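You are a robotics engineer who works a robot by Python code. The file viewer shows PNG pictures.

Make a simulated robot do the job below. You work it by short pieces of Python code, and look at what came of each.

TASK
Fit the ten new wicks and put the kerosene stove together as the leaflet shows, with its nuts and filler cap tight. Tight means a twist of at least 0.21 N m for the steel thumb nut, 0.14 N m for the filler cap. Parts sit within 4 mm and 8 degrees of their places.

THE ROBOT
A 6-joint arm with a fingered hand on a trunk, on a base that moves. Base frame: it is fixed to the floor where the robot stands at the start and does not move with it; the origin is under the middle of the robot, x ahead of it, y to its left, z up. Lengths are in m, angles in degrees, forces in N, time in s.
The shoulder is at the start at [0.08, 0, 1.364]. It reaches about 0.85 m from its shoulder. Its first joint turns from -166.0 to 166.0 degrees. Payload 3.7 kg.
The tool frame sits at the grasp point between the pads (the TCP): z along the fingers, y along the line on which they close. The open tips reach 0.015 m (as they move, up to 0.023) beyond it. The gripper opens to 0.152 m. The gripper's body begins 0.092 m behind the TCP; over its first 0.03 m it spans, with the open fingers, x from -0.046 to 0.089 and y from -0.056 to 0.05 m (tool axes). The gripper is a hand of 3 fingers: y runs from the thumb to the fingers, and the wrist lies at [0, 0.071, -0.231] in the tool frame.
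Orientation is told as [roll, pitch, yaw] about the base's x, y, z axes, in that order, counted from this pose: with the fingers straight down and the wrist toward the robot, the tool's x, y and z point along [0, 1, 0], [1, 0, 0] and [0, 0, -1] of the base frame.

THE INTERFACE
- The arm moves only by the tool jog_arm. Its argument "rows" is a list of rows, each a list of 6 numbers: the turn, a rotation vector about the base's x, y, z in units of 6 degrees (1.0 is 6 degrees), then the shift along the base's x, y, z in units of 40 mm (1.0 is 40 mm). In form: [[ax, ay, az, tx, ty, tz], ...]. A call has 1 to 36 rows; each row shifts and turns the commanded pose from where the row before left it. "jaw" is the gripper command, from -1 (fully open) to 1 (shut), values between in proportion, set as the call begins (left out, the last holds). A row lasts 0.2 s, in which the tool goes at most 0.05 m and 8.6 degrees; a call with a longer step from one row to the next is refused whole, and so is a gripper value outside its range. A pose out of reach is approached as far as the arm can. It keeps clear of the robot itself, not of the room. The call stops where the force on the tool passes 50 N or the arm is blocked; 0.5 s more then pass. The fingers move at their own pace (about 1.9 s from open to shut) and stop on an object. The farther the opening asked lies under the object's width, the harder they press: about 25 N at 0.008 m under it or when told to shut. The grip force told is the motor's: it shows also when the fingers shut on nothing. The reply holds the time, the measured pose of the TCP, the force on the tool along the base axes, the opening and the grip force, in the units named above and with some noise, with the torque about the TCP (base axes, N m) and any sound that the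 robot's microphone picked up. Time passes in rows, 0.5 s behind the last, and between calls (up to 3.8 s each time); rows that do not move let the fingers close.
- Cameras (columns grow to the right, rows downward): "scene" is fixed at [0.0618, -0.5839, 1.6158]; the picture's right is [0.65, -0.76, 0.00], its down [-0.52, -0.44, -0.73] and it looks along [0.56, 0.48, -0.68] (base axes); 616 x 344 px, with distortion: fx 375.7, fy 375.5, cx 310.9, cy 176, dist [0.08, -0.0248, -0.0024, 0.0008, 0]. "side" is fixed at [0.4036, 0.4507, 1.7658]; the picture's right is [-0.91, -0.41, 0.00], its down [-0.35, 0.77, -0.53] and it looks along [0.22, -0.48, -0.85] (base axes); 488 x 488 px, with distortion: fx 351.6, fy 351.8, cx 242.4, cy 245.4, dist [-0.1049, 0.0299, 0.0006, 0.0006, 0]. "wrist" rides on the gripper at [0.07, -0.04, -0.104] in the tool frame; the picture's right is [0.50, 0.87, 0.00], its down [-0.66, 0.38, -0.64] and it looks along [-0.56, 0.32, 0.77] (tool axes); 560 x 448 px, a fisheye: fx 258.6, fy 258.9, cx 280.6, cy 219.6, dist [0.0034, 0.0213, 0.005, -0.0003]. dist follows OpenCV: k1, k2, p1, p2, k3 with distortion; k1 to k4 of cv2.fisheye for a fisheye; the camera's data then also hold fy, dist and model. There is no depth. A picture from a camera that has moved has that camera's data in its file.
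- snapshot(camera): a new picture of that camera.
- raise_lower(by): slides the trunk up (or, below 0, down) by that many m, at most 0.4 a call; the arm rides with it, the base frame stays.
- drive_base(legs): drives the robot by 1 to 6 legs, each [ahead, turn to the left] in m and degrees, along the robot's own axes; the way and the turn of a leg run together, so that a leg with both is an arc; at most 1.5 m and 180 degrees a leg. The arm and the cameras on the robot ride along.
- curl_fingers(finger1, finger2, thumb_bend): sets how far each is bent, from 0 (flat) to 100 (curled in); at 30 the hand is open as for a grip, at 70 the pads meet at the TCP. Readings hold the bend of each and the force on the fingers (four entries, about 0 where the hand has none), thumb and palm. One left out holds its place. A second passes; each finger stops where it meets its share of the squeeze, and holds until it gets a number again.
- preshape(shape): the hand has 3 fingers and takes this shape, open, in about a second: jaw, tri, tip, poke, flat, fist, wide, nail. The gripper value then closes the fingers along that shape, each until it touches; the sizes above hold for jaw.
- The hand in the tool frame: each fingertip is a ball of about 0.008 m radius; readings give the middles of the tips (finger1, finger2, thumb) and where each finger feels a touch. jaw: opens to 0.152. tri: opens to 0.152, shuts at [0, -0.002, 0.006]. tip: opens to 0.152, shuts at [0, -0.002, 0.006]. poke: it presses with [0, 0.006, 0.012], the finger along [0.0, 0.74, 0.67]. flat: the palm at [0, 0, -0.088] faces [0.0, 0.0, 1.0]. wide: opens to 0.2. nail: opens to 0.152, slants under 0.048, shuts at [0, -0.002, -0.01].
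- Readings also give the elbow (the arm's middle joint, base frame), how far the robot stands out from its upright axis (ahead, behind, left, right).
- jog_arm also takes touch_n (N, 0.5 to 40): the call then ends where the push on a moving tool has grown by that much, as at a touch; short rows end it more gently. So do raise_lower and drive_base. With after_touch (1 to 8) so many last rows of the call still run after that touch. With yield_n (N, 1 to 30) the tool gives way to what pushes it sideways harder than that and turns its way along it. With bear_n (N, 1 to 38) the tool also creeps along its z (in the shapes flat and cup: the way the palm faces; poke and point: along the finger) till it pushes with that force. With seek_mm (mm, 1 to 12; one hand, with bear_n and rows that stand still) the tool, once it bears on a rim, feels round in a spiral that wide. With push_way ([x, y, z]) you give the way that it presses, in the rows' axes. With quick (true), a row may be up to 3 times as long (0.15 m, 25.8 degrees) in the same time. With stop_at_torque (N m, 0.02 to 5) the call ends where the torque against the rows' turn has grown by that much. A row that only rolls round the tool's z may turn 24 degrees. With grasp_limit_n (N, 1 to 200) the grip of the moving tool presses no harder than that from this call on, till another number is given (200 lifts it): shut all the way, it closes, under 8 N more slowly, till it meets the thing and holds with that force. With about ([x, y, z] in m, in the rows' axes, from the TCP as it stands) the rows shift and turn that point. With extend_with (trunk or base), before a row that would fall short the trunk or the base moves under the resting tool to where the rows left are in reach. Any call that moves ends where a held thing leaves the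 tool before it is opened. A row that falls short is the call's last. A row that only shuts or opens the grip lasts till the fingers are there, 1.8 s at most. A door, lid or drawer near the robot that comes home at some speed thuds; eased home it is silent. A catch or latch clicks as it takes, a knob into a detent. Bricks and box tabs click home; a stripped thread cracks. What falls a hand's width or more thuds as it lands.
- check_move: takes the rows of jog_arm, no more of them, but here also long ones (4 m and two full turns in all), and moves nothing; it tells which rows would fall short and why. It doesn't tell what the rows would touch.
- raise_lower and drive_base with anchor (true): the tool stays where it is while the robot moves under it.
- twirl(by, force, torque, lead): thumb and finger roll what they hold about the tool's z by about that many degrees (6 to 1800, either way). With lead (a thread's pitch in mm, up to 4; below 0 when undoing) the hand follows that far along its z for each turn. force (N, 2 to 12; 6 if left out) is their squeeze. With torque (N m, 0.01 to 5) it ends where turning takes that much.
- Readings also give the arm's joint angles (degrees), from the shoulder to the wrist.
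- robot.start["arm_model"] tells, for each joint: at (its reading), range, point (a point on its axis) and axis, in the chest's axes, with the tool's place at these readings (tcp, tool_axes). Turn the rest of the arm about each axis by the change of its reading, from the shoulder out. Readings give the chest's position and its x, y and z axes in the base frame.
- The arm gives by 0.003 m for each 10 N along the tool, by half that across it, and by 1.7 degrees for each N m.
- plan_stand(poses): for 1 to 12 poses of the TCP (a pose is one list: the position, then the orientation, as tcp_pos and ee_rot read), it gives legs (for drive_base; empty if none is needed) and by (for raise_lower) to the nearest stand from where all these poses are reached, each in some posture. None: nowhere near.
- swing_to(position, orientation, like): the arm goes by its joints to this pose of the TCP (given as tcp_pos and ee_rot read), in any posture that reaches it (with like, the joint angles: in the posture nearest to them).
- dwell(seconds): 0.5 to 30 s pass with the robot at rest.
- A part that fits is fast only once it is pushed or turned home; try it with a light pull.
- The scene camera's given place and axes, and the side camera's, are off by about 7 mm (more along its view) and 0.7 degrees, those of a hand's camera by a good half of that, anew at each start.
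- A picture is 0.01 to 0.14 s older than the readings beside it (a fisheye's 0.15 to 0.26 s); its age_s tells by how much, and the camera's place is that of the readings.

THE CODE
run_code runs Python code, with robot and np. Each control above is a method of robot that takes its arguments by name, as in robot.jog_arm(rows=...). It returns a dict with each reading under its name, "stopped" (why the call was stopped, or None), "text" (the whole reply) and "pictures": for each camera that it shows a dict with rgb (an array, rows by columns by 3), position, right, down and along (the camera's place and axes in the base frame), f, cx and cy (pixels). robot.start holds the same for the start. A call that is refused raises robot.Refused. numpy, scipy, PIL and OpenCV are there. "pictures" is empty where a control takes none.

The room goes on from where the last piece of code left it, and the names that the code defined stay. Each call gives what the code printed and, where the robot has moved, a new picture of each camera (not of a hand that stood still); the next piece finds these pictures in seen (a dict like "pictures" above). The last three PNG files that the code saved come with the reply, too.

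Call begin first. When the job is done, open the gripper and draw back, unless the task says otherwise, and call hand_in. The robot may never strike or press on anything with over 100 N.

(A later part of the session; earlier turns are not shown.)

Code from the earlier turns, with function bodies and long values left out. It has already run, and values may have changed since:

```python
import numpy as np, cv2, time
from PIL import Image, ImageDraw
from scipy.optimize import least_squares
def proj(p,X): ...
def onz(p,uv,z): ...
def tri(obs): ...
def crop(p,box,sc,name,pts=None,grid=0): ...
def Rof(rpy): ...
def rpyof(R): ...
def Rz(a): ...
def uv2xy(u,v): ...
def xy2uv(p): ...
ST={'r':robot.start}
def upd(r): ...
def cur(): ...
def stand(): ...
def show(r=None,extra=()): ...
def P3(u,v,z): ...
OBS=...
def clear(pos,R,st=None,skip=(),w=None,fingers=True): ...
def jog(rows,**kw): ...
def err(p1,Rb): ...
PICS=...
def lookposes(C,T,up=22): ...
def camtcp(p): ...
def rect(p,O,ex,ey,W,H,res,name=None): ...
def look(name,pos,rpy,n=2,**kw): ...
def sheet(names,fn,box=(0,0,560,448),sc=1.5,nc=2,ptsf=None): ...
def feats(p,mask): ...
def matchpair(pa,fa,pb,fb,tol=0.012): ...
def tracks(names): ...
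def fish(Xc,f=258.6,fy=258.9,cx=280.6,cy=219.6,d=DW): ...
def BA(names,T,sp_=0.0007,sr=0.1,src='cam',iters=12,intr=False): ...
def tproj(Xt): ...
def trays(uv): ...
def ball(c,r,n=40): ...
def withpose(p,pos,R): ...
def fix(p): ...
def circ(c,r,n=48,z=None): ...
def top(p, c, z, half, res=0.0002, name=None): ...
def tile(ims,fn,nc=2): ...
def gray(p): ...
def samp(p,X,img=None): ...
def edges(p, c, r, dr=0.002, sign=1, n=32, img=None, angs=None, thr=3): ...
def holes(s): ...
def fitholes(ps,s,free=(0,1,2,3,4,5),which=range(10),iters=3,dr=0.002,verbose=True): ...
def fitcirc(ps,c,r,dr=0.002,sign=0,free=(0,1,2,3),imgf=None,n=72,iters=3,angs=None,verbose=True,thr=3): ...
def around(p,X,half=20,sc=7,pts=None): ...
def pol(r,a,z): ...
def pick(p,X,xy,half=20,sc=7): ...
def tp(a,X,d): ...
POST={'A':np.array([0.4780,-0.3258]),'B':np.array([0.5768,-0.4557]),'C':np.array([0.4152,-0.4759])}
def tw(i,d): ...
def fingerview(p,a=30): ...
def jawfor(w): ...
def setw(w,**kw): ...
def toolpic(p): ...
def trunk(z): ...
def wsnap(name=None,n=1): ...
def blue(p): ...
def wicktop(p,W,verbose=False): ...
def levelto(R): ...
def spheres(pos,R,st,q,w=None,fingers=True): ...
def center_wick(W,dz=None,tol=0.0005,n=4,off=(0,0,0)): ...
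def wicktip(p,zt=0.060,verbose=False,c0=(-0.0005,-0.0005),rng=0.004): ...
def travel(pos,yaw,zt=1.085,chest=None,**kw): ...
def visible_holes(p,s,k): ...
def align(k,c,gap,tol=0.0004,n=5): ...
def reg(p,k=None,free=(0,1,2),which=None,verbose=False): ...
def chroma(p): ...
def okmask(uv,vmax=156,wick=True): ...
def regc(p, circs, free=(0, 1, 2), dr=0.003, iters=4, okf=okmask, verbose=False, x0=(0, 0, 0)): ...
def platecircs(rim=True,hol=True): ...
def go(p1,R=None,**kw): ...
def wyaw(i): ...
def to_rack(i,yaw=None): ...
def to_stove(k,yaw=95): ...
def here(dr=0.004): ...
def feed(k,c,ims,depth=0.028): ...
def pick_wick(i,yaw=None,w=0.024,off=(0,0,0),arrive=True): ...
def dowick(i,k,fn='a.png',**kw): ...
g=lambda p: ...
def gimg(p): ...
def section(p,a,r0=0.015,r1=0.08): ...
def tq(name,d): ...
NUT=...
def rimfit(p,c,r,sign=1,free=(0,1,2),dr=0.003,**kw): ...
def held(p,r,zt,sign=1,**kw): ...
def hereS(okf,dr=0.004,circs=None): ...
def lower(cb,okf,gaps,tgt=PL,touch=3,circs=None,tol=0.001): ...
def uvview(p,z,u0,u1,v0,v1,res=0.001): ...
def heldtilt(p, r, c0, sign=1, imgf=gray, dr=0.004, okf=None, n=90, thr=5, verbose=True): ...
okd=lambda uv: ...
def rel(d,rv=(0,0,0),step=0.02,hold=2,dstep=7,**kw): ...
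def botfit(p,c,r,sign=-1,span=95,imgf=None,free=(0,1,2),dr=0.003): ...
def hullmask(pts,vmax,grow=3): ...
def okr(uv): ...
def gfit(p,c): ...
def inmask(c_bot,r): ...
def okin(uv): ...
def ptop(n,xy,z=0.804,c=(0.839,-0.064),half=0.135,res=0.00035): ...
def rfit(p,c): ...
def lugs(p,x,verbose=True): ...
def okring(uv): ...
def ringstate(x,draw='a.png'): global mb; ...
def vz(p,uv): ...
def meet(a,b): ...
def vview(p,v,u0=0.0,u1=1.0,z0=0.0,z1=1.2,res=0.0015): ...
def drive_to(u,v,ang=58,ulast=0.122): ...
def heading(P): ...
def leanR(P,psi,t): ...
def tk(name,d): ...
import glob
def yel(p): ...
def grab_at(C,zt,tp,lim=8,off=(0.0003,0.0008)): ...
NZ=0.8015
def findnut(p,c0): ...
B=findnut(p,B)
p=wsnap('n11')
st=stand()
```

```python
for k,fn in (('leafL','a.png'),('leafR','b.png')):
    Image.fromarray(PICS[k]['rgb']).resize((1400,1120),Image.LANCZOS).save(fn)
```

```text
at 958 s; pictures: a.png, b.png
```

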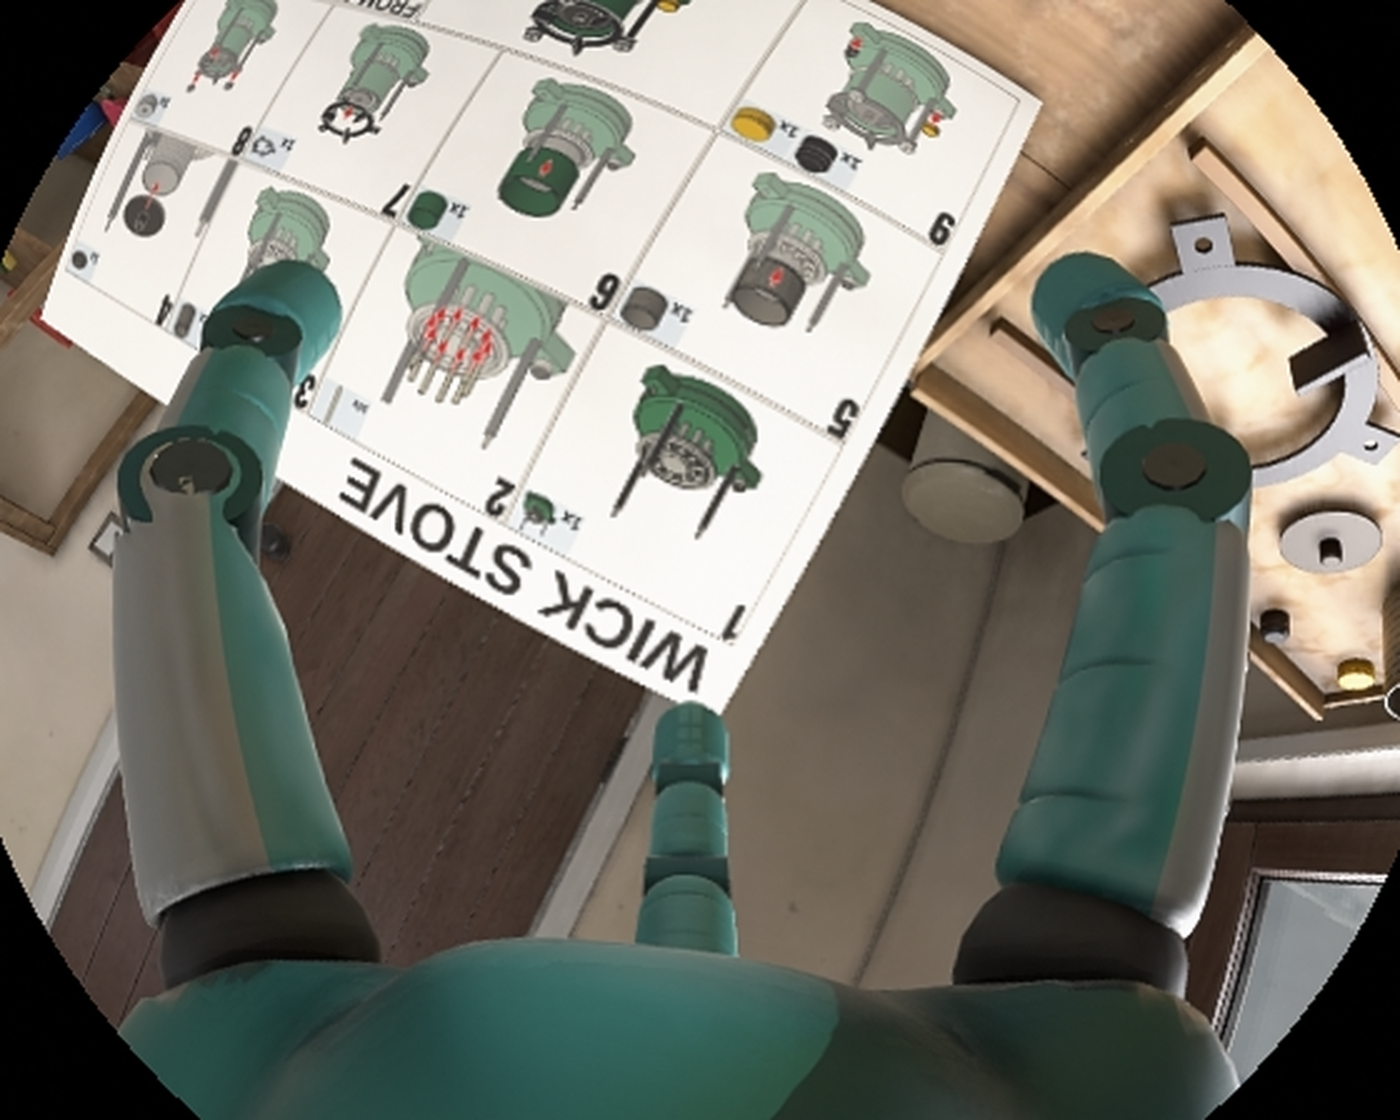

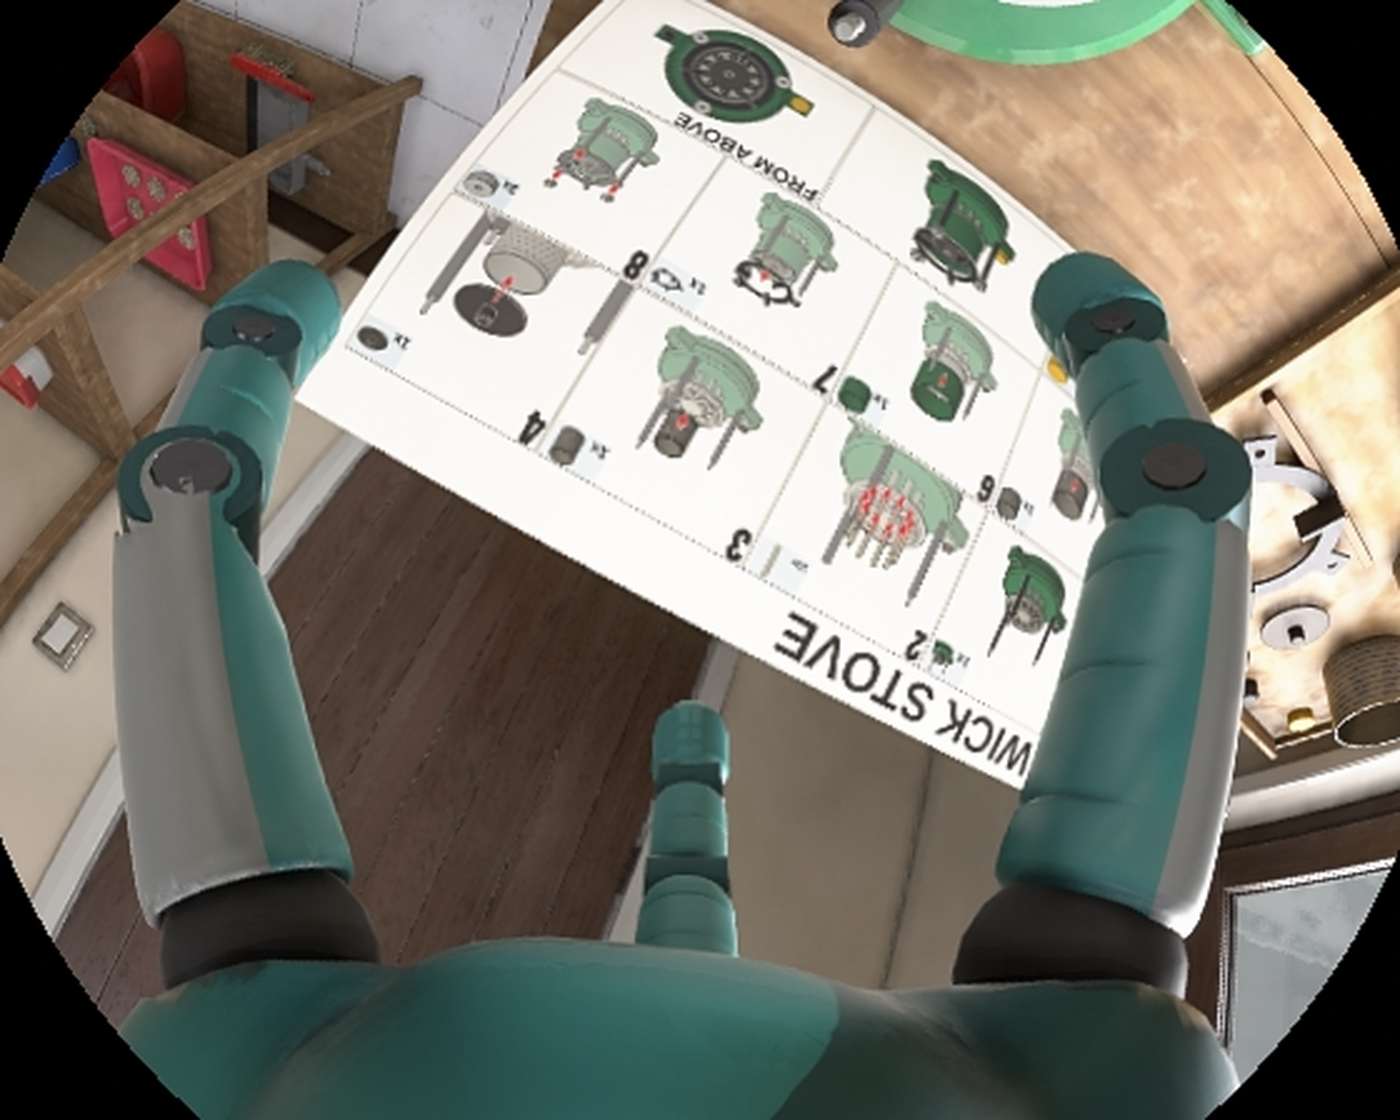

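```python
print(POST)
try:
    r=upd(robot.twirl(by=90,force=6)); print(r['text'])
except Exception as e: print('refused',e)
```

```text
{'A': array([ 0.478 , -0.3258]), 'B': array([ 0.5768, -0.4557]), 'C': array([ 0.4152, -0.4759])}
time: 961.6
tcp_pos: [0.6446, -0.1777, 1.1298]
ee_rot: [-0.4, -0.2, 132.9]
contact_force: [0.1, 0.5, -0.2]
mean force: [0.09, -0.05, -0.21]
torque: [0.01, -0.03, 0.02]
gripper_width: 0.0
grasp_force: 6.1
shape: tip
bend: [70.0, 70.0, 70.0]
finger forces: [0.0, 0.0, 0.0, 0.0, 0.1, 0.0]
fingertips: [[0.0061, 0.004, 0.0071], [-0.0073, 0.0044, 0.0058], [-0.0009, -0.0059, 0.0069]]
joint angles: [-2.2, 30.2, 0.0, 112.3, -18.2, -105.4, -162.1]
elbow: [0.4186, -0.0674, 1.176]
trunk travel left (down, up): [-0.813, 0.027]
robot x, y, heading: [0.1526, 0.0199, -20.7]
stands out: [0.585, 0.268, 0.304, 0.304]
chest position: [0.1522, 0.024, 1.4514]
chest axes: [[0.9349, -0.3548, 0.0], [0.3548, 0.9349, 0.0], [0.0, 0.0, 1.0]]
fingers rolled: 0.0
strokes: 0
stopped: the jaws are shut, and hold nothing
at 962 s; pictures: scene, wrist, side
```

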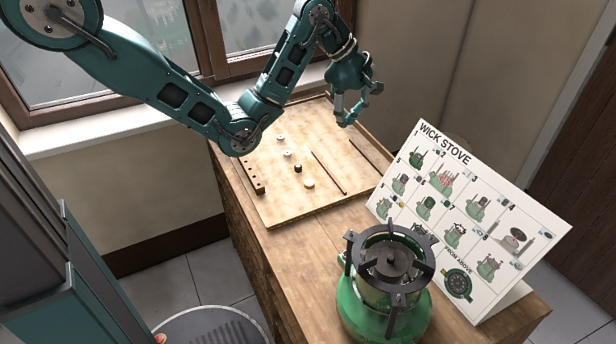

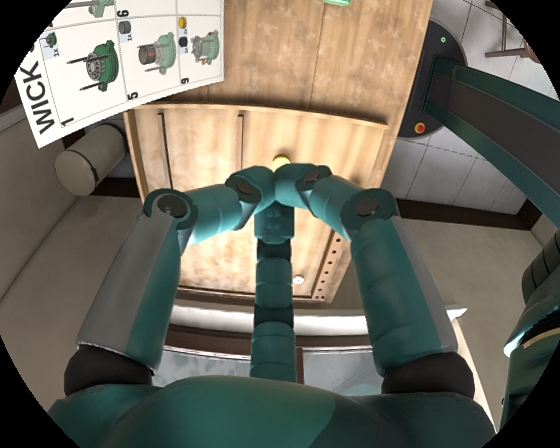

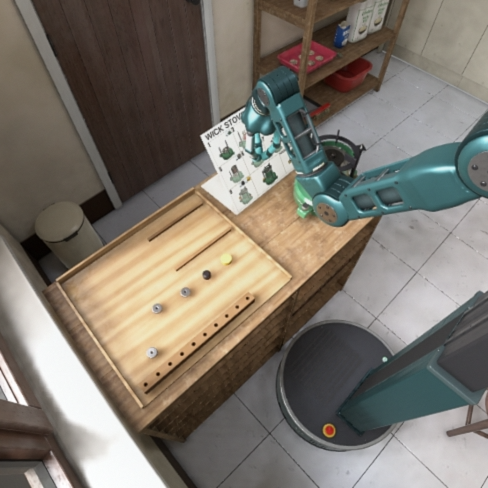

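```python
setw(0.042); trunk(1.47); st=stand(); ims=[]
for k in 'BCA':
    P=np.r_[POST[k],1.045]; hd=heading(P)
    print(k,round(hd),[(psi,round(clear(np.r_[POST[k],1.005],Rof([0,0,hd+psi]),skip=tuple(OBS))[0])) for psi in (165,150,120,90,60,30,0,-60,-90,-120,-150,-165)])
for k in 'BCA':
    P=np.r_[POST[k],1.045]; hd=heading(P)
    go(P+[0,0,0.03],[0,0,hd+150],hold=0); go(P,[0,0,hd+150]); p=wsnap('post'+k,n=2)
    ims.append(crop(p,(200,90,360,250),4,None,proj(p,np.vstack([circ(np.r_[POST[k],1.0056],0.003,10),circ(np.r_[POST[k],0.990],0.003,10)]))))
tile(ims,'a.png',2); show()
```

```text
B -52 [(165, 11), (150, 29), (120, 39), (90, -99), (60, -99), (30, -99), (0, -99), (-60, -99), (-90, -99), (-120, 39), (-150, 29), (-165, 11)]
C -68 [(165, 9), (150, 26), (120, 27), (90, 14), (60, 4), (30, -99), (0, -99), (-60, 4), (-90, 14), (-120, 27), (-150, 26), (-165, 9)]
A -52 [(165, 8), (150, 23), (120, 17), (90, 1), (60, -14), (30, -25), (0, -30), (-60, -14), (-90, 1), (-120, 17), (-150, 23), (-165, 8)]
t 972.6 tcp [0.4785, -0.3271, 1.046] [0.2, 0.1, 98.3] F [0.8, 0.8, -0.4] T [0.0, -0.02, -0.01] w 0.0443 g 0.1 q [25.4, 14.3, 0.0, 112.5, -22.2, -92.2, -152.3] stop: None
at 973 s; pictures: scene, wrist, side, a.png
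```

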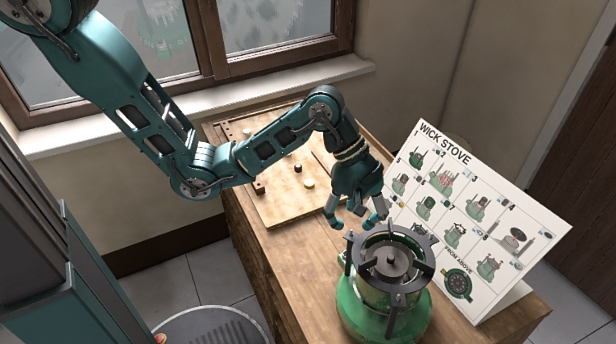

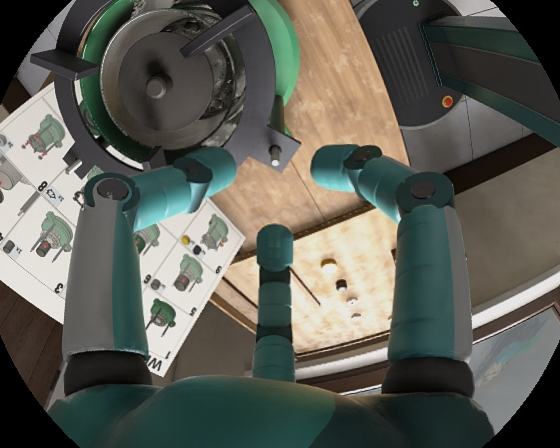

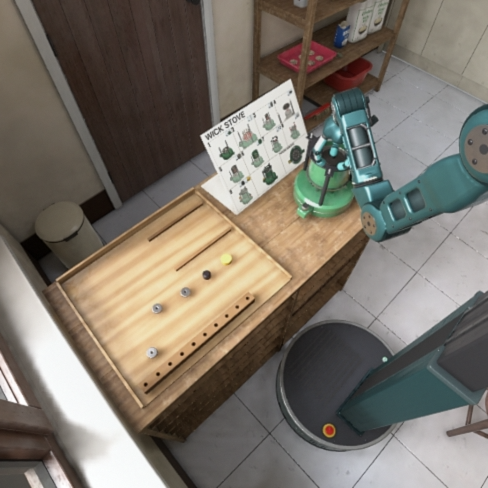

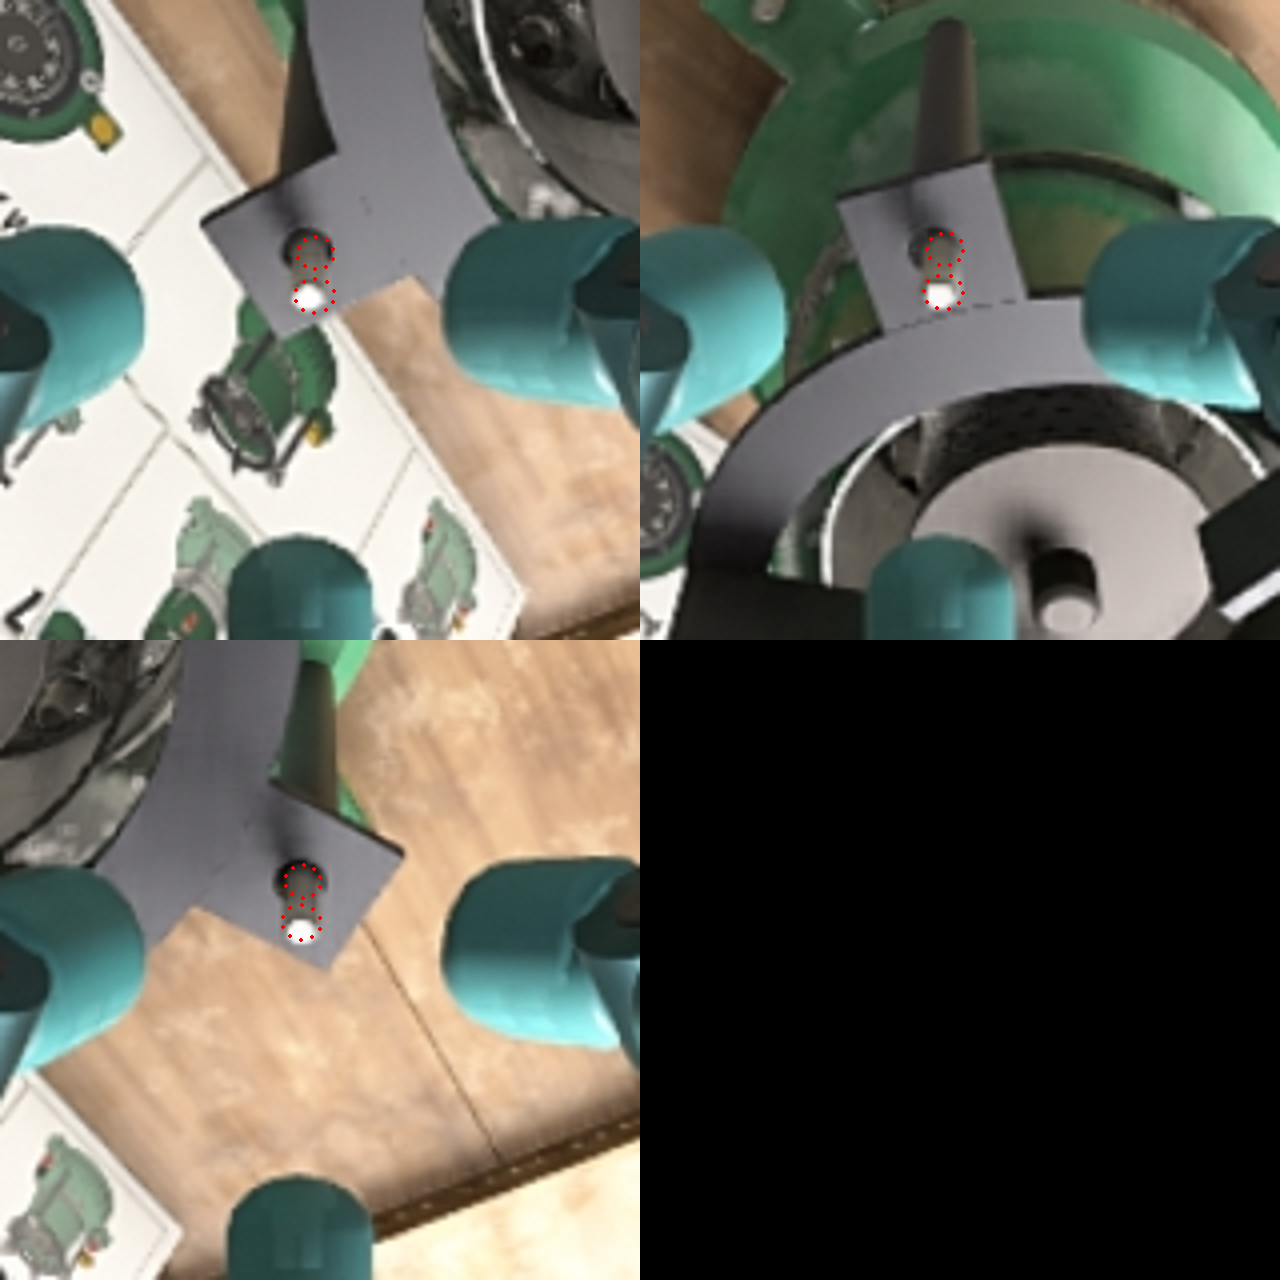

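```python
src='''
ZR=0.990
def fingermask(p):
    a=p['rgb'].astype(np.float32); R_,G_,B_=a[...,0],a[...,1],a[...,2]
    m=((G_>R_*1.25+4)&(B_>R_*1.15+3)&(B_>G_*0.8)).astype(np.uint8)
    m=cv2.morphologyEx(m,cv2.MORPH_OPEN,np.ones((3,3),np.uint8)); m=cv2.dilate(m,np.ones((9,9),np.uint8))
    m[205:,:]=1; m[165:,:165]=1; m[165:,385:]=1
    yy,xx=np.mgrid[:m.shape[0],:m.shape[1]]; m[np.hypot(xx-280,yy-220)>280]=1; m[:4]=1
    return m
def ringmodel(g):
    # g: cx,cy,ri,ro,az,rt,hw
    P=[];N=[]
    for a in np.arange(0,360,2.5):
        e=np.array([np.cos(np.radians(a)),np.sin(np.radians(a))]); rel_=(a-g[4]+60)%120-60
        if abs(rel_)>46: continue
        P.append(g[:2]+e*g[2]); N.append(-e)
        if abs(rel_)>12: P.append(g[:2]+e*g[3]); N.append(e)
    for k in range(3):
        a=np.radians(g[4]+120*k); e=np.array([np.cos(a),np.sin(a)]); t=np.array([-e[1],e[0]])
        for s in np.linspace(-0.009,0.009,10): P.append(g[:2]+e*g[5]+t*s); N.append(e)
        for s in np.linspace(0.087,0.103,9):
            for sg in (1,-1): P.append(g[:2]+e*s+t*sg*g[6]); N.append(sg*t)
    return np.array(P),np.array(N)
def ringedges(p,P,N,z,dr,mask):
    rs=np.linspace(-dr,dr,41); X=np.concatenate([P[:,None]+N[:,None]*rs[None,:,None],np.full((len(P),41,1),z)],-1)
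    rgb=p['rgb'].astype(np.float32); I=np.stack([samp(p,X,rgb[...,c]) for c in range(3)],-1); M=samp(p,X,mask.astype(np.float32))
    idx=[];E=[]; st=rs[1]-rs[0]
    for i in range(len(P)):
        if np.isnan(I[i]).any() or M[i].max()>0: continue
        ref=I[i,:5].mean(0)
        if not(ref[2]>=ref[1]*0.98 and ref[2]>ref[0]*0.95 and ref.mean()>35): continue
        D=np.linalg.norm(I[i]-ref,axis=1); k=np.argmax(D>22)
        if k<6: continue
        mx=D[k:k+int(0.0009/st)+1].max(); k2=np.argmax(D>mx/2)
        if k2<6: continue
        s=rs[k2-1]+st*(mx/2-D[k2-1])/(D[k2]-D[k2-1]); idx.append(i); E.append(np.r_[P[i]+N[i]*s,z])
    return np.array(idx,int),np.array(E).reshape(-1,3)
def regring(p,extra=None,dr=0.004,verbose=False):
    mask=fingermask(p)
    if extra is not None: mask=np.maximum(mask,extra)
    P,N=ringmodel(RG); x=np.zeros(3)
    for it in range(4):
        i,E=ringedges(p,P+x[:2],N,ZR+x[2],dr if it<2 else 0.002,mask); V=E-p['position']
        def res(y):
            Q=p['position']+V*((ZR+y[2]-p['position'][2])/V[:,2])[:,None]
            return np.r_[((Q[:,:2]-P[i]-y[:2])*N[i]).sum(1)*1000,y[2]*1000*0.4]
        o=least_squares(res,x,loss='cauchy',f_scale=0.3,x_scale=1e-3); x=o.x
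    q=withpose(p,p['tp']-x,p['tR']); q['edge']=proj(p,E); q['shift']=x; q['med']=float(np.median(abs(o.fun))); q['nedge']=len(E)
    if verbose: print('ring shift',(x*1000).round(2),'n',len(E),'med',round(q['med'],3))
    return q
def studtip(p,xy,z=1.0056,verbose=False):
    g=gray(p); gx=np.arange(-0.004,0.00401,0.0001); X=np.stack(list(np.meshgrid(xy[0]+gx,xy[1]+gx))+[np.full((len(gx),len(gx)),z)],-1)
    I=samp(p,X,blue(p)); k=np.zeros((47,47),np.float32); cv2.circle(k,(23,23),22,1,-1); k/=k.sum()
    S=cv2.filter2D(I.astype(np.float32),-1,k,borderType=cv2.BORDER_REPLICATE); j,i=np.unravel_index(np.argmax(S),S.shape)
    s=fitcirc([p],X[j,i],0.0024,dr=0.001,sign=-1,free=(0,1,3),imgf=blue,verbose=verbose,n=36)
    return s
'''
open('lib13.py','w').write(src); exec(src)
ps=[PICS['post'+k] for k in 'ABC']
RG=np.array([0.49,-0.4191,0.066,0.083,97.15,0.106,0.0125])
Image.fromarray(top(ps[0],[0.49,-0.38],ZR,0.09,0.0002)).save('b.png')
sh=np.zeros((3,3))
for it in range(5):
    P,N=ringmodel(RG); obs=[]
    for j,p in enumerate(ps):
        i,E=ringedges(p,P+sh[j,:2],N,ZR+sh[j,2],0.004 if it<3 else 0.002,fingermask(p)); obs.append((i,E-p['position']))
    base=RG.copy()
    def res(y):
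        g=y[:7]; s=y[7:].reshape(3,3); 
        Pm,Nm=ringmodel(np.r_[g[:4],base[4],g[5:]]); Rr=Rz(g[4]-base[4])[:2,:2]; Pm=(Pm-g[:2])@Rr.T+g[:2]; Nm=Nm@Rr.T; out=[]
        for j,p in enumerate(ps):
            i,V=obs[j]; Q=p['position']+V*((ZR+s[j,2]-p['position'][2])/V[:,2])[:,None]
            out.append(((Q[:,:2]-Pm[i]-s[j,:2])*Nm[i]).sum(1)*1000)
        return np.r_[np.concatenate(out),y[7:]*1000*0.4]
    o=least_squares(res,np.r_[RG,sh.ravel()],loss='cauchy',f_scale=0.3,x_scale=np.r_[[1e-3]*4,1,[1e-3]*11]); RG=o.x[:7]; sh=o.x[7:].reshape(3,3)
    print(RG,(sh*1000).round(1).ravel(),[len(x[0]) for x in obs],np.median(abs(o.fun)).round(3))
ims=[]
for k,p in zip('ABC',ps):
    q=regring(p,verbose=True); s=studtip(q,POST[k],verbose=True); print(k,((s[:2]-POST[k])*1000).round(2),np.hypot(*(s[:2]-RG[:2])).round(4))
    ims.append(crop(p,(0,0,560,230),2,None,np.vstack([q['edge'],proj(q,circ(s[:3],s[3],8))])))
tile(ims,'a.png',1)
```

```text
[ 0.4905 -0.4203  0.0648  0.0822 97.3501  0.1073  0.0126] [-0.   0.2  0.2 -0.4 -0.3 -0.   0.5  0.1  0.4] [115, 97, 47] 0.127
[ 0.4905 -0.4203  0.0648  0.0822 97.3448  0.1073  0.0126] [-0.1  0.2  0.2 -0.4 -0.4 -0.   0.5  0.1  0.3] [117, 105, 47] 0.135
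[ 0.4904 -0.4204  0.0648  0.0822 97.3385  0.1073  0.0126] [-0.1  0.2  0.2 -0.4 -0.3 -0.   0.5  0.1  0.4] [117, 106, 47] 0.139
[ 0.4905 -0.4204  0.0649  0.0821 97.3588  0.1073  0.0126] [-0.   0.2  0.2 -0.4 -0.4  0.1  0.6  0.1  0.2] [117, 109, 51] 0.141
[ 0.4905 -0.4204  0.0649  0.0821 97.3558  0.1073  0.0126] [-0.   0.2  0.2 -0.4 -0.4  0.1  0.6  0.1  0.2] [117, 109, 51] 0.14
ring shift [-0.03  0.21  0.22] n 118 med 0.145
circ [ 0.4793 -0.3251  1.0056  0.0021] n 36 med 0.068
A [1.33 0.7 ] 0.0959
ring shift [-0.43 -0.41  0.08] n 109 med 0.134
circ [ 0.5781 -0.456   1.0056  0.0021] n 36 med 0.117
B [ 1.29 -0.25] 0.0946
ring shift [0.64 0.14 0.12] n 51 med 0.124
circ [ 0.4154 -0.4763  1.0056  0.0022] n 36 med 0.074
C [ 0.18 -0.38] 0.0936
at 973 s; pictures: b.png, a.png
```

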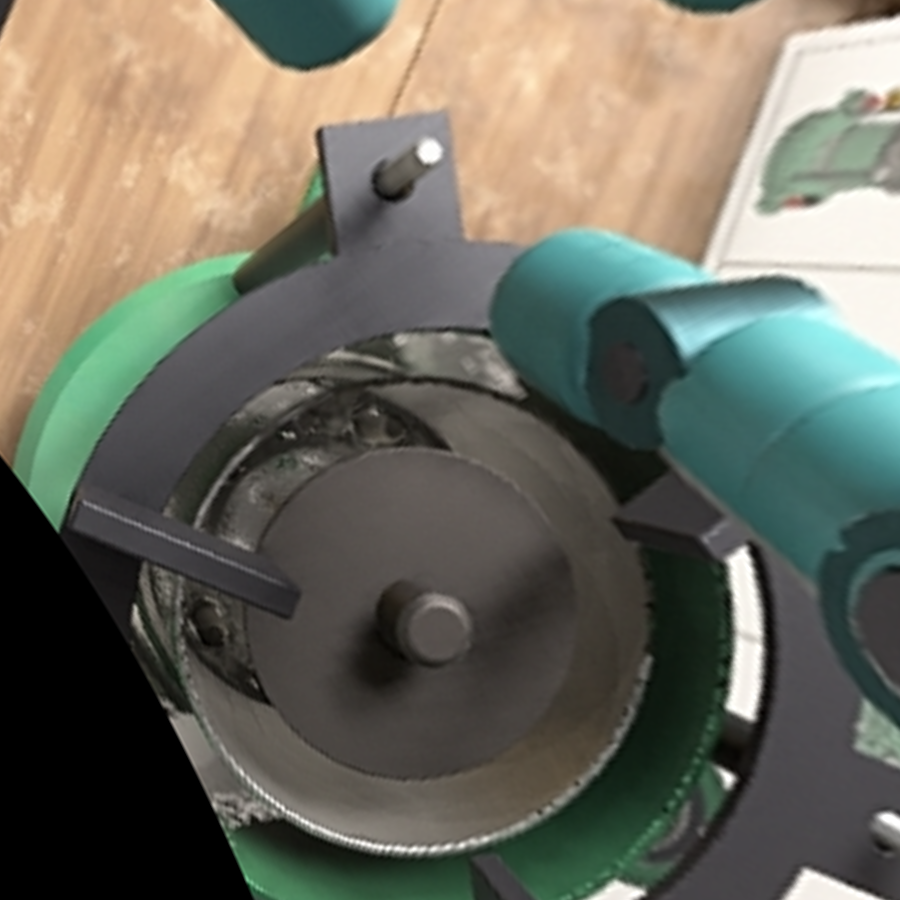

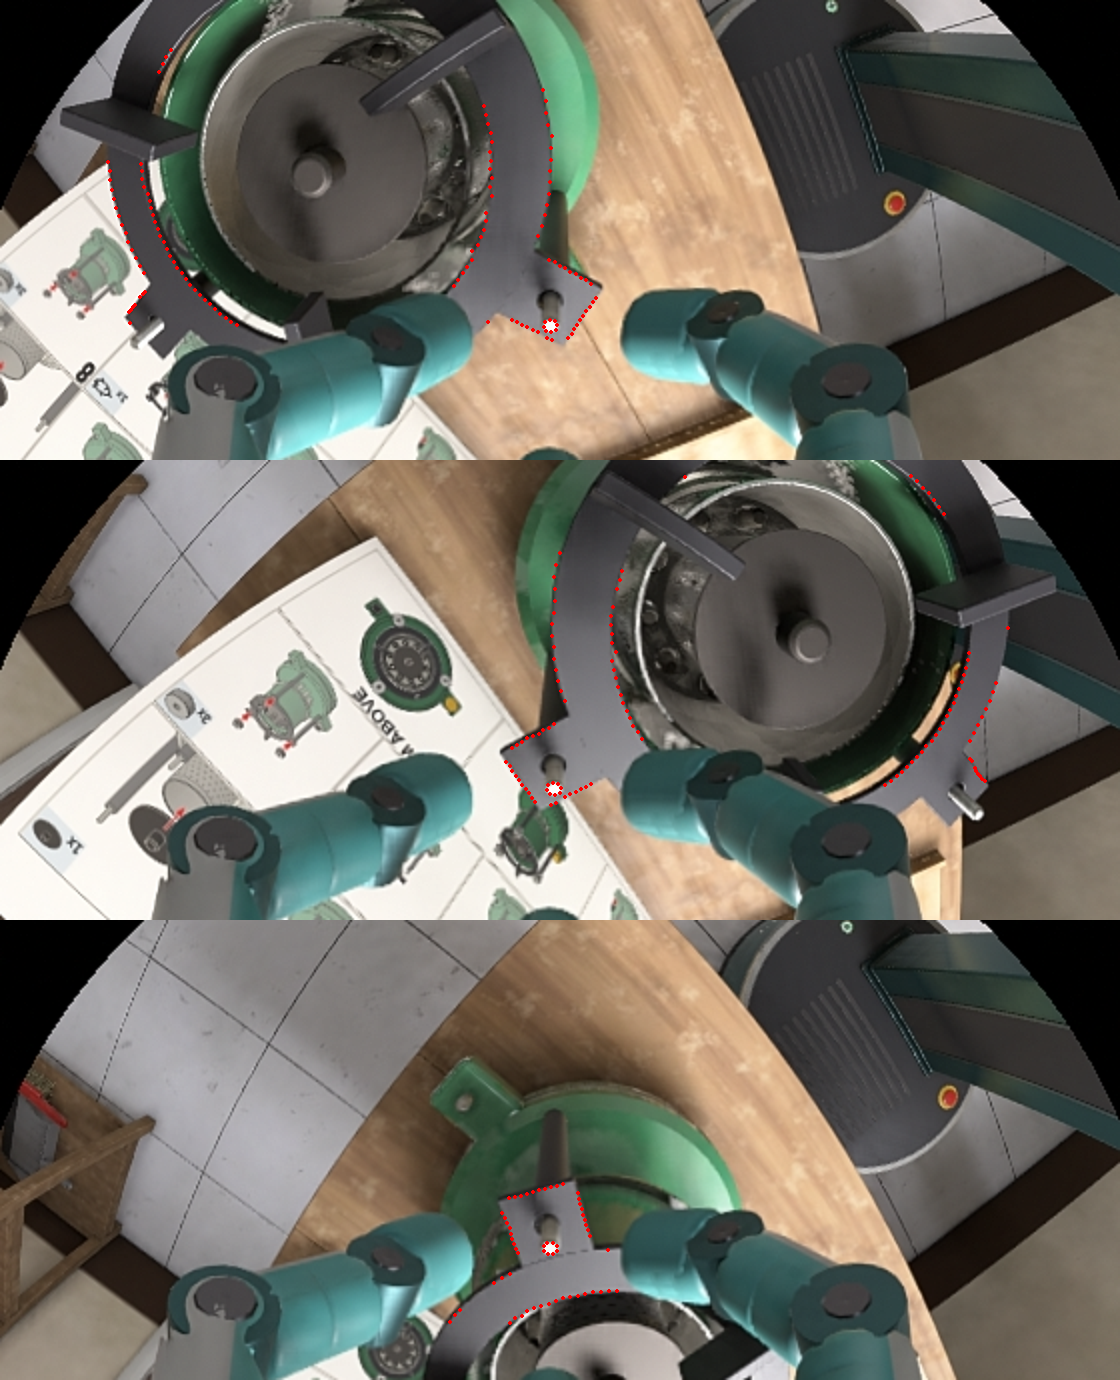

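```python
Q={k:regring(PICS['post'+k]) for k in 'ABC'}
ims=[]
for view,k in (('A','B'),('B','C'),('B','A'),('C','B'),('C','A'),('A','C')):
    q=Q[view]; X=np.r_[POST[k],1.0056]; u,v=proj(q,X)[0]; print(view,k,round(u),round(v))
    u=int(u);v=int(v); ims.append(crop(q,(u-20,v-20,u+20,v+20),10,None,proj(q,[X,np.r_[POST[k],0.990]])))
tile(ims,'a.png',3)
```

```text
A B 68 171
B C 442 -64
B A 489 176
C B 238 302
C A 398 274
A C 119 -66
at 973 s; pictures: a.png
```

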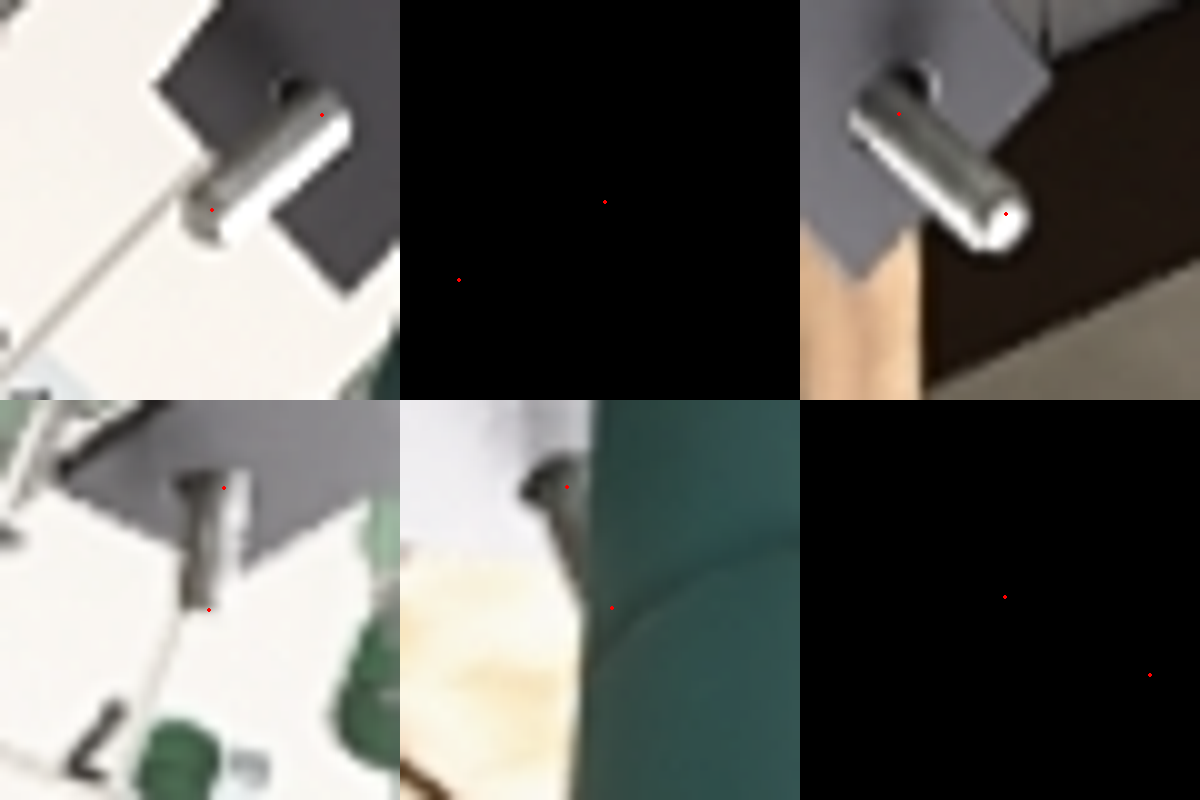

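```python
T={k:studtip(Q[k],POST[k]) for k in 'ABC'}
print(tri([(Q['A'],proj(Q['A'],T['A'][:3])[0]),(Q['B'],[488.8,177.5])]))
print(tri([(Q['B'],proj(Q['B'],T['B'][:3])[0]),(Q['A'],[68,172.7])]))
for z in (1.0056,1.0065,1.0075,1.0085):
    t=np.array([onz(Q[k],proj(Q[k],T[k][:3]),z)[0] for k in 'ABC']); c=t.mean(0); print(z,t[:,:2].round(4).tolist(),c[:2],np.linalg.norm(t-c,axis=1).round(4))
```

```text
(array([ 0.4791, -0.3253,  1.0062]), [0.05, 0.04])
(array([ 0.5787, -0.4555,  1.0052]), [0.77, 0.59])
1.0056 [[0.4793, -0.3251], [0.5781, -0.4559], [0.4154, -0.4763]] [ 0.4909 -0.4191] [0.0947 0.0946 0.0947]
1.0065 [[0.479, -0.3254], [0.5777, -0.4562], [0.4149, -0.4764]] [ 0.4905 -0.4193] [0.0947 0.0947 0.0947]
1.0075 [[0.4785, -0.3257], [0.5773, -0.4565], [0.4144, -0.4766]] [ 0.4901 -0.4196] [0.0946 0.0947 0.0947]
1.0085 [[0.4781, -0.326], [0.5769, -0.4568], [0.4139, -0.4768]] [ 0.4896 -0.4198] [0.0946 0.0947 0.0947]
at 973 s; pictures: none, as the robot has not moved
```

```python
ZT=1.0063
STUD={k:onz(Q[k],proj(Q[k],T[k][:3]),ZT)[0] for k in 'ABC'}; print(STUD)
src='''
def to_tray(C,psi=148,z=0.85,chest=1.27,w=0.044):
    p0,_=cur(); hd=heading(C)
    if p0[1]<-0.2:
        if p0[2]<1.07: go([p0[0],p0[1],1.075],hold=0,skip=('pA','pB','pC','ring2'),minc=0.004)
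        M=np.array([0.66,-0.12,1.075]); go(M,[0,0,heading(M)+148],hold=0)
    setw(w); M=np.r_[C[:2],1.06]
    if C[1]>0.1: M[:2]=C[:2]+(np.array([0.227,0])-C[:2])*0.10
    go(M,[0,0,hd+psi],hold=0); trunk(chest)
    go(np.r_[C[:2],z],[0,0,hd+psi],skip=('table','rack'))
def floorgrip(find,C,up=0.002,lim=10,off=(0.0003,0.0008),zf=0.8035):
    for it in range(4):
        p=wsnap(); C=find(p,C); R=cur()[1]; d=C-R@[off[0],off[1],0]-p['tp']; dz=0.826-p['tp'][2]; e=err(cur()[0],Rof([0,0,ST['r']['ee_rot'][2]]))[1]
        print('  off',(d[:2]*1000).round(1),'z',p['tp'][2].round(4),'tilt',e.round(1))
        if it>0 and np.hypot(*d[:2])<0.0012 and np.linalg.norm(e)<0.45: break
        rel([d[0],d[1],dz],e if np.linalg.norm(e)>0.3 else (0,0,0),step=0.01,hold=3)
    r=rel([d[0]*.6,d[1]*.6,zf-0.004-p['tp'][2]],step=0.004,touch_n=2.5,hold=0); print('  floor',r['tcp_pos'],r['stopped'] and 'touch',r['finger forces'])
    if not r['stopped'] or r['tcp_pos'][2]>zf+0.0045: raise RuntimeError('no floor')
    rel([0,0,up],hold=2); jog([[0]*6],jaw=1,grasp_limit_n=lim); r=upd(robot.dwell(seconds=0.6)); show(extra=('finger forces','mean force','fingertips'))
    return C
'''
open('lib14.py','w').write(src); exec(src)
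to_tray(NUT['A']); show(extra=('chest position',))
C=floorgrip(findnut,NUT['A']); pa=wsnap('nA0',n=2)
crop(pa,(220,130,330,240),8,'a.png')
```

```text
{'A': array([ 0.479 , -0.3253,  1.0063]), 'B': array([ 0.5778, -0.4562,  1.0063]), 'C': array([ 0.415 , -0.4764,  1.0063])}
t 982.1 tcp [0.7489, 0.126, 0.8491] [0.0, 0.2, 162.3] F [-0.4, 0.1, -0.2] T [0.0, 0.02, 0.0] w 0.0453 g 0.1 q [-39.3, 34.8, 0.0, 77.6, -22.9, -79.1, -146.2] stop: None ('chest position', [0.1527, 0.0233, 1.2729])
circ [0.748  0.1271 0.8015 0.0147] n 72 med 0.181
circ [0.7477 0.1271 0.8015 0.0037] n 72 med 0.094
  off [-1.3  1.8] z 0.85 tilt [0.1 0.2 0. ]
circ [0.7474 0.1272 0.8015 0.0147] n 72 med 0.156
circ [0.7472 0.1272 0.8015 0.0037] n 72 med 0.103
  off [-0.5  1.8] z 0.8247 tilt [0.1 0.1 0. ]
circ [0.748  0.1272 0.8015 0.0144] n 72 med 0.162
circ [0.7478 0.1272 0.8015 0.0036] n 72 med 0.091
  off [-0.1 -1. ] z 0.8247 tilt [0.1 0.1 0. ]
  floor [0.7472, 0.1289, 0.8041] touch [0.0, 1.3, 0.1, 0.0, 0.0, 0.1]
t 989.2 tcp [0.7474, 0.1292, 0.8042] [0.1, 0.1, 161.7] F [-0.5, 0.3, -0.5] T [0.02, -0.02, -0.03] w 0.0271 g 8.2 q [-39.8, 33.3, 0.0, 70.5, -24.3, -71.7, -141.9] stop: None ('finger forces', [6.4, 4.9, 0.0, 0.0, 5.6, 0.0]) ('mean force', [0.03, 0.1, 0.03]) ('fingertips', [[0.0181, 0.0112, 0.0057], [-0.0139, 0.0077, 0.0051], [-0.0005, -0.0202, 0.0059]])
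at 989 s; pictures: scene, wrist, side, a.png
```

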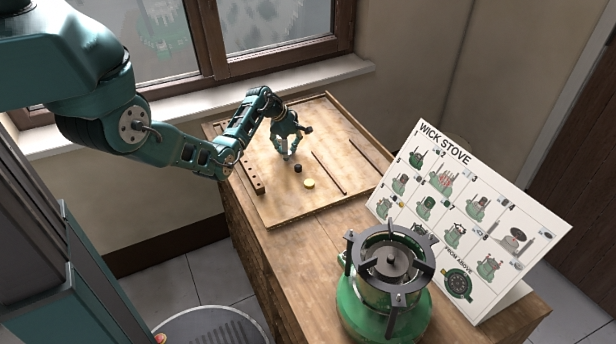

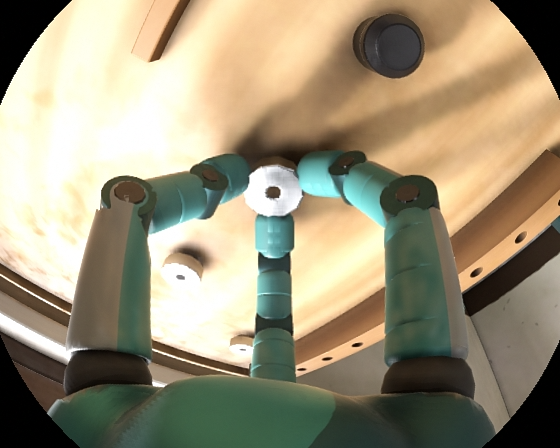

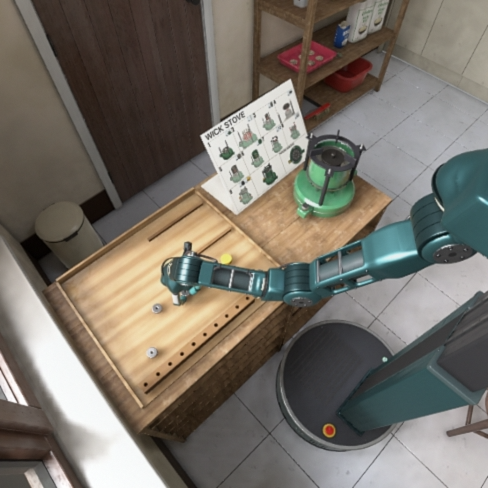

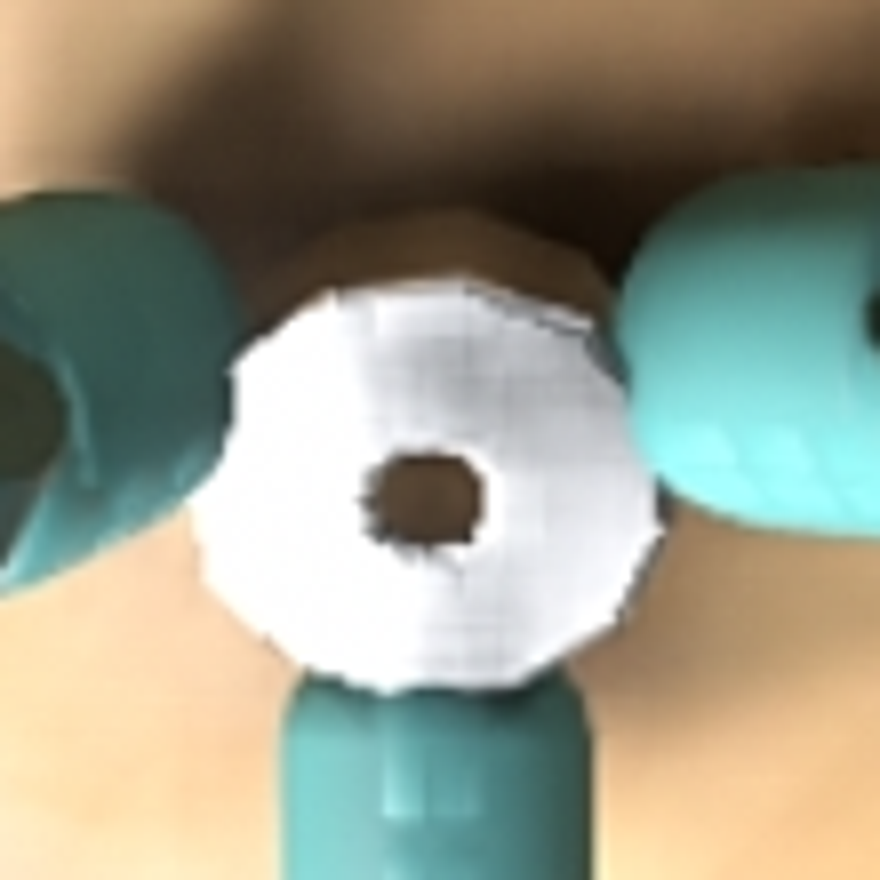

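```python
r=upd(robot.twirl(by=90,force=6)); print(r['text']); pb=wsnap()
tile([crop(q,(200,120,350,270),4,None) for q in (pa,pb)],'a.png')
```

```text
time: 1002.6
tcp_pos: [0.7477, 0.1292, 0.8042]
ee_rot: [0.1, 0.2, 121.8]
contact_force: [0.0, -0.1, 0.1]
mean force: [0.04, 0.18, -0.16]
torque: [0.02, 0.01, -0.03]
gripper_width: 0.0384
grasp_force: 0.0
shape: tip
bend: [60.0, 60.0, 59.0]
finger forces: [0.1, 0.0, 0.1, 0.0, 0.0, 0.1]
fingertips: [[0.0237, 0.0144, 0.0053], [-0.0221, 0.0129, 0.0062], [-0.0006, -0.0275, 0.006]]
joint angles: [-42.7, 42.6, 0.0, 52.8, -39.5, -87.8, -101.1]
elbow: [0.4645, 0.0919, 1.0481]
trunk travel left (down, up): [-0.634, 0.206]
robot x, y, heading: [0.1526, 0.0199, -20.7]
stands out: [0.582, 0.268, 0.414, 0.304]
chest position: [0.1531, 0.0234, 1.2729]
chest axes: [[0.9349, -0.3548, 0.0], [0.3548, 0.9349, -0.0001], [0.0001, 0.0001, 1.0]]
fingers rolled: 90.0
strokes: 2
at 1003 s; pictures: scene, wrist, side, a.png
```

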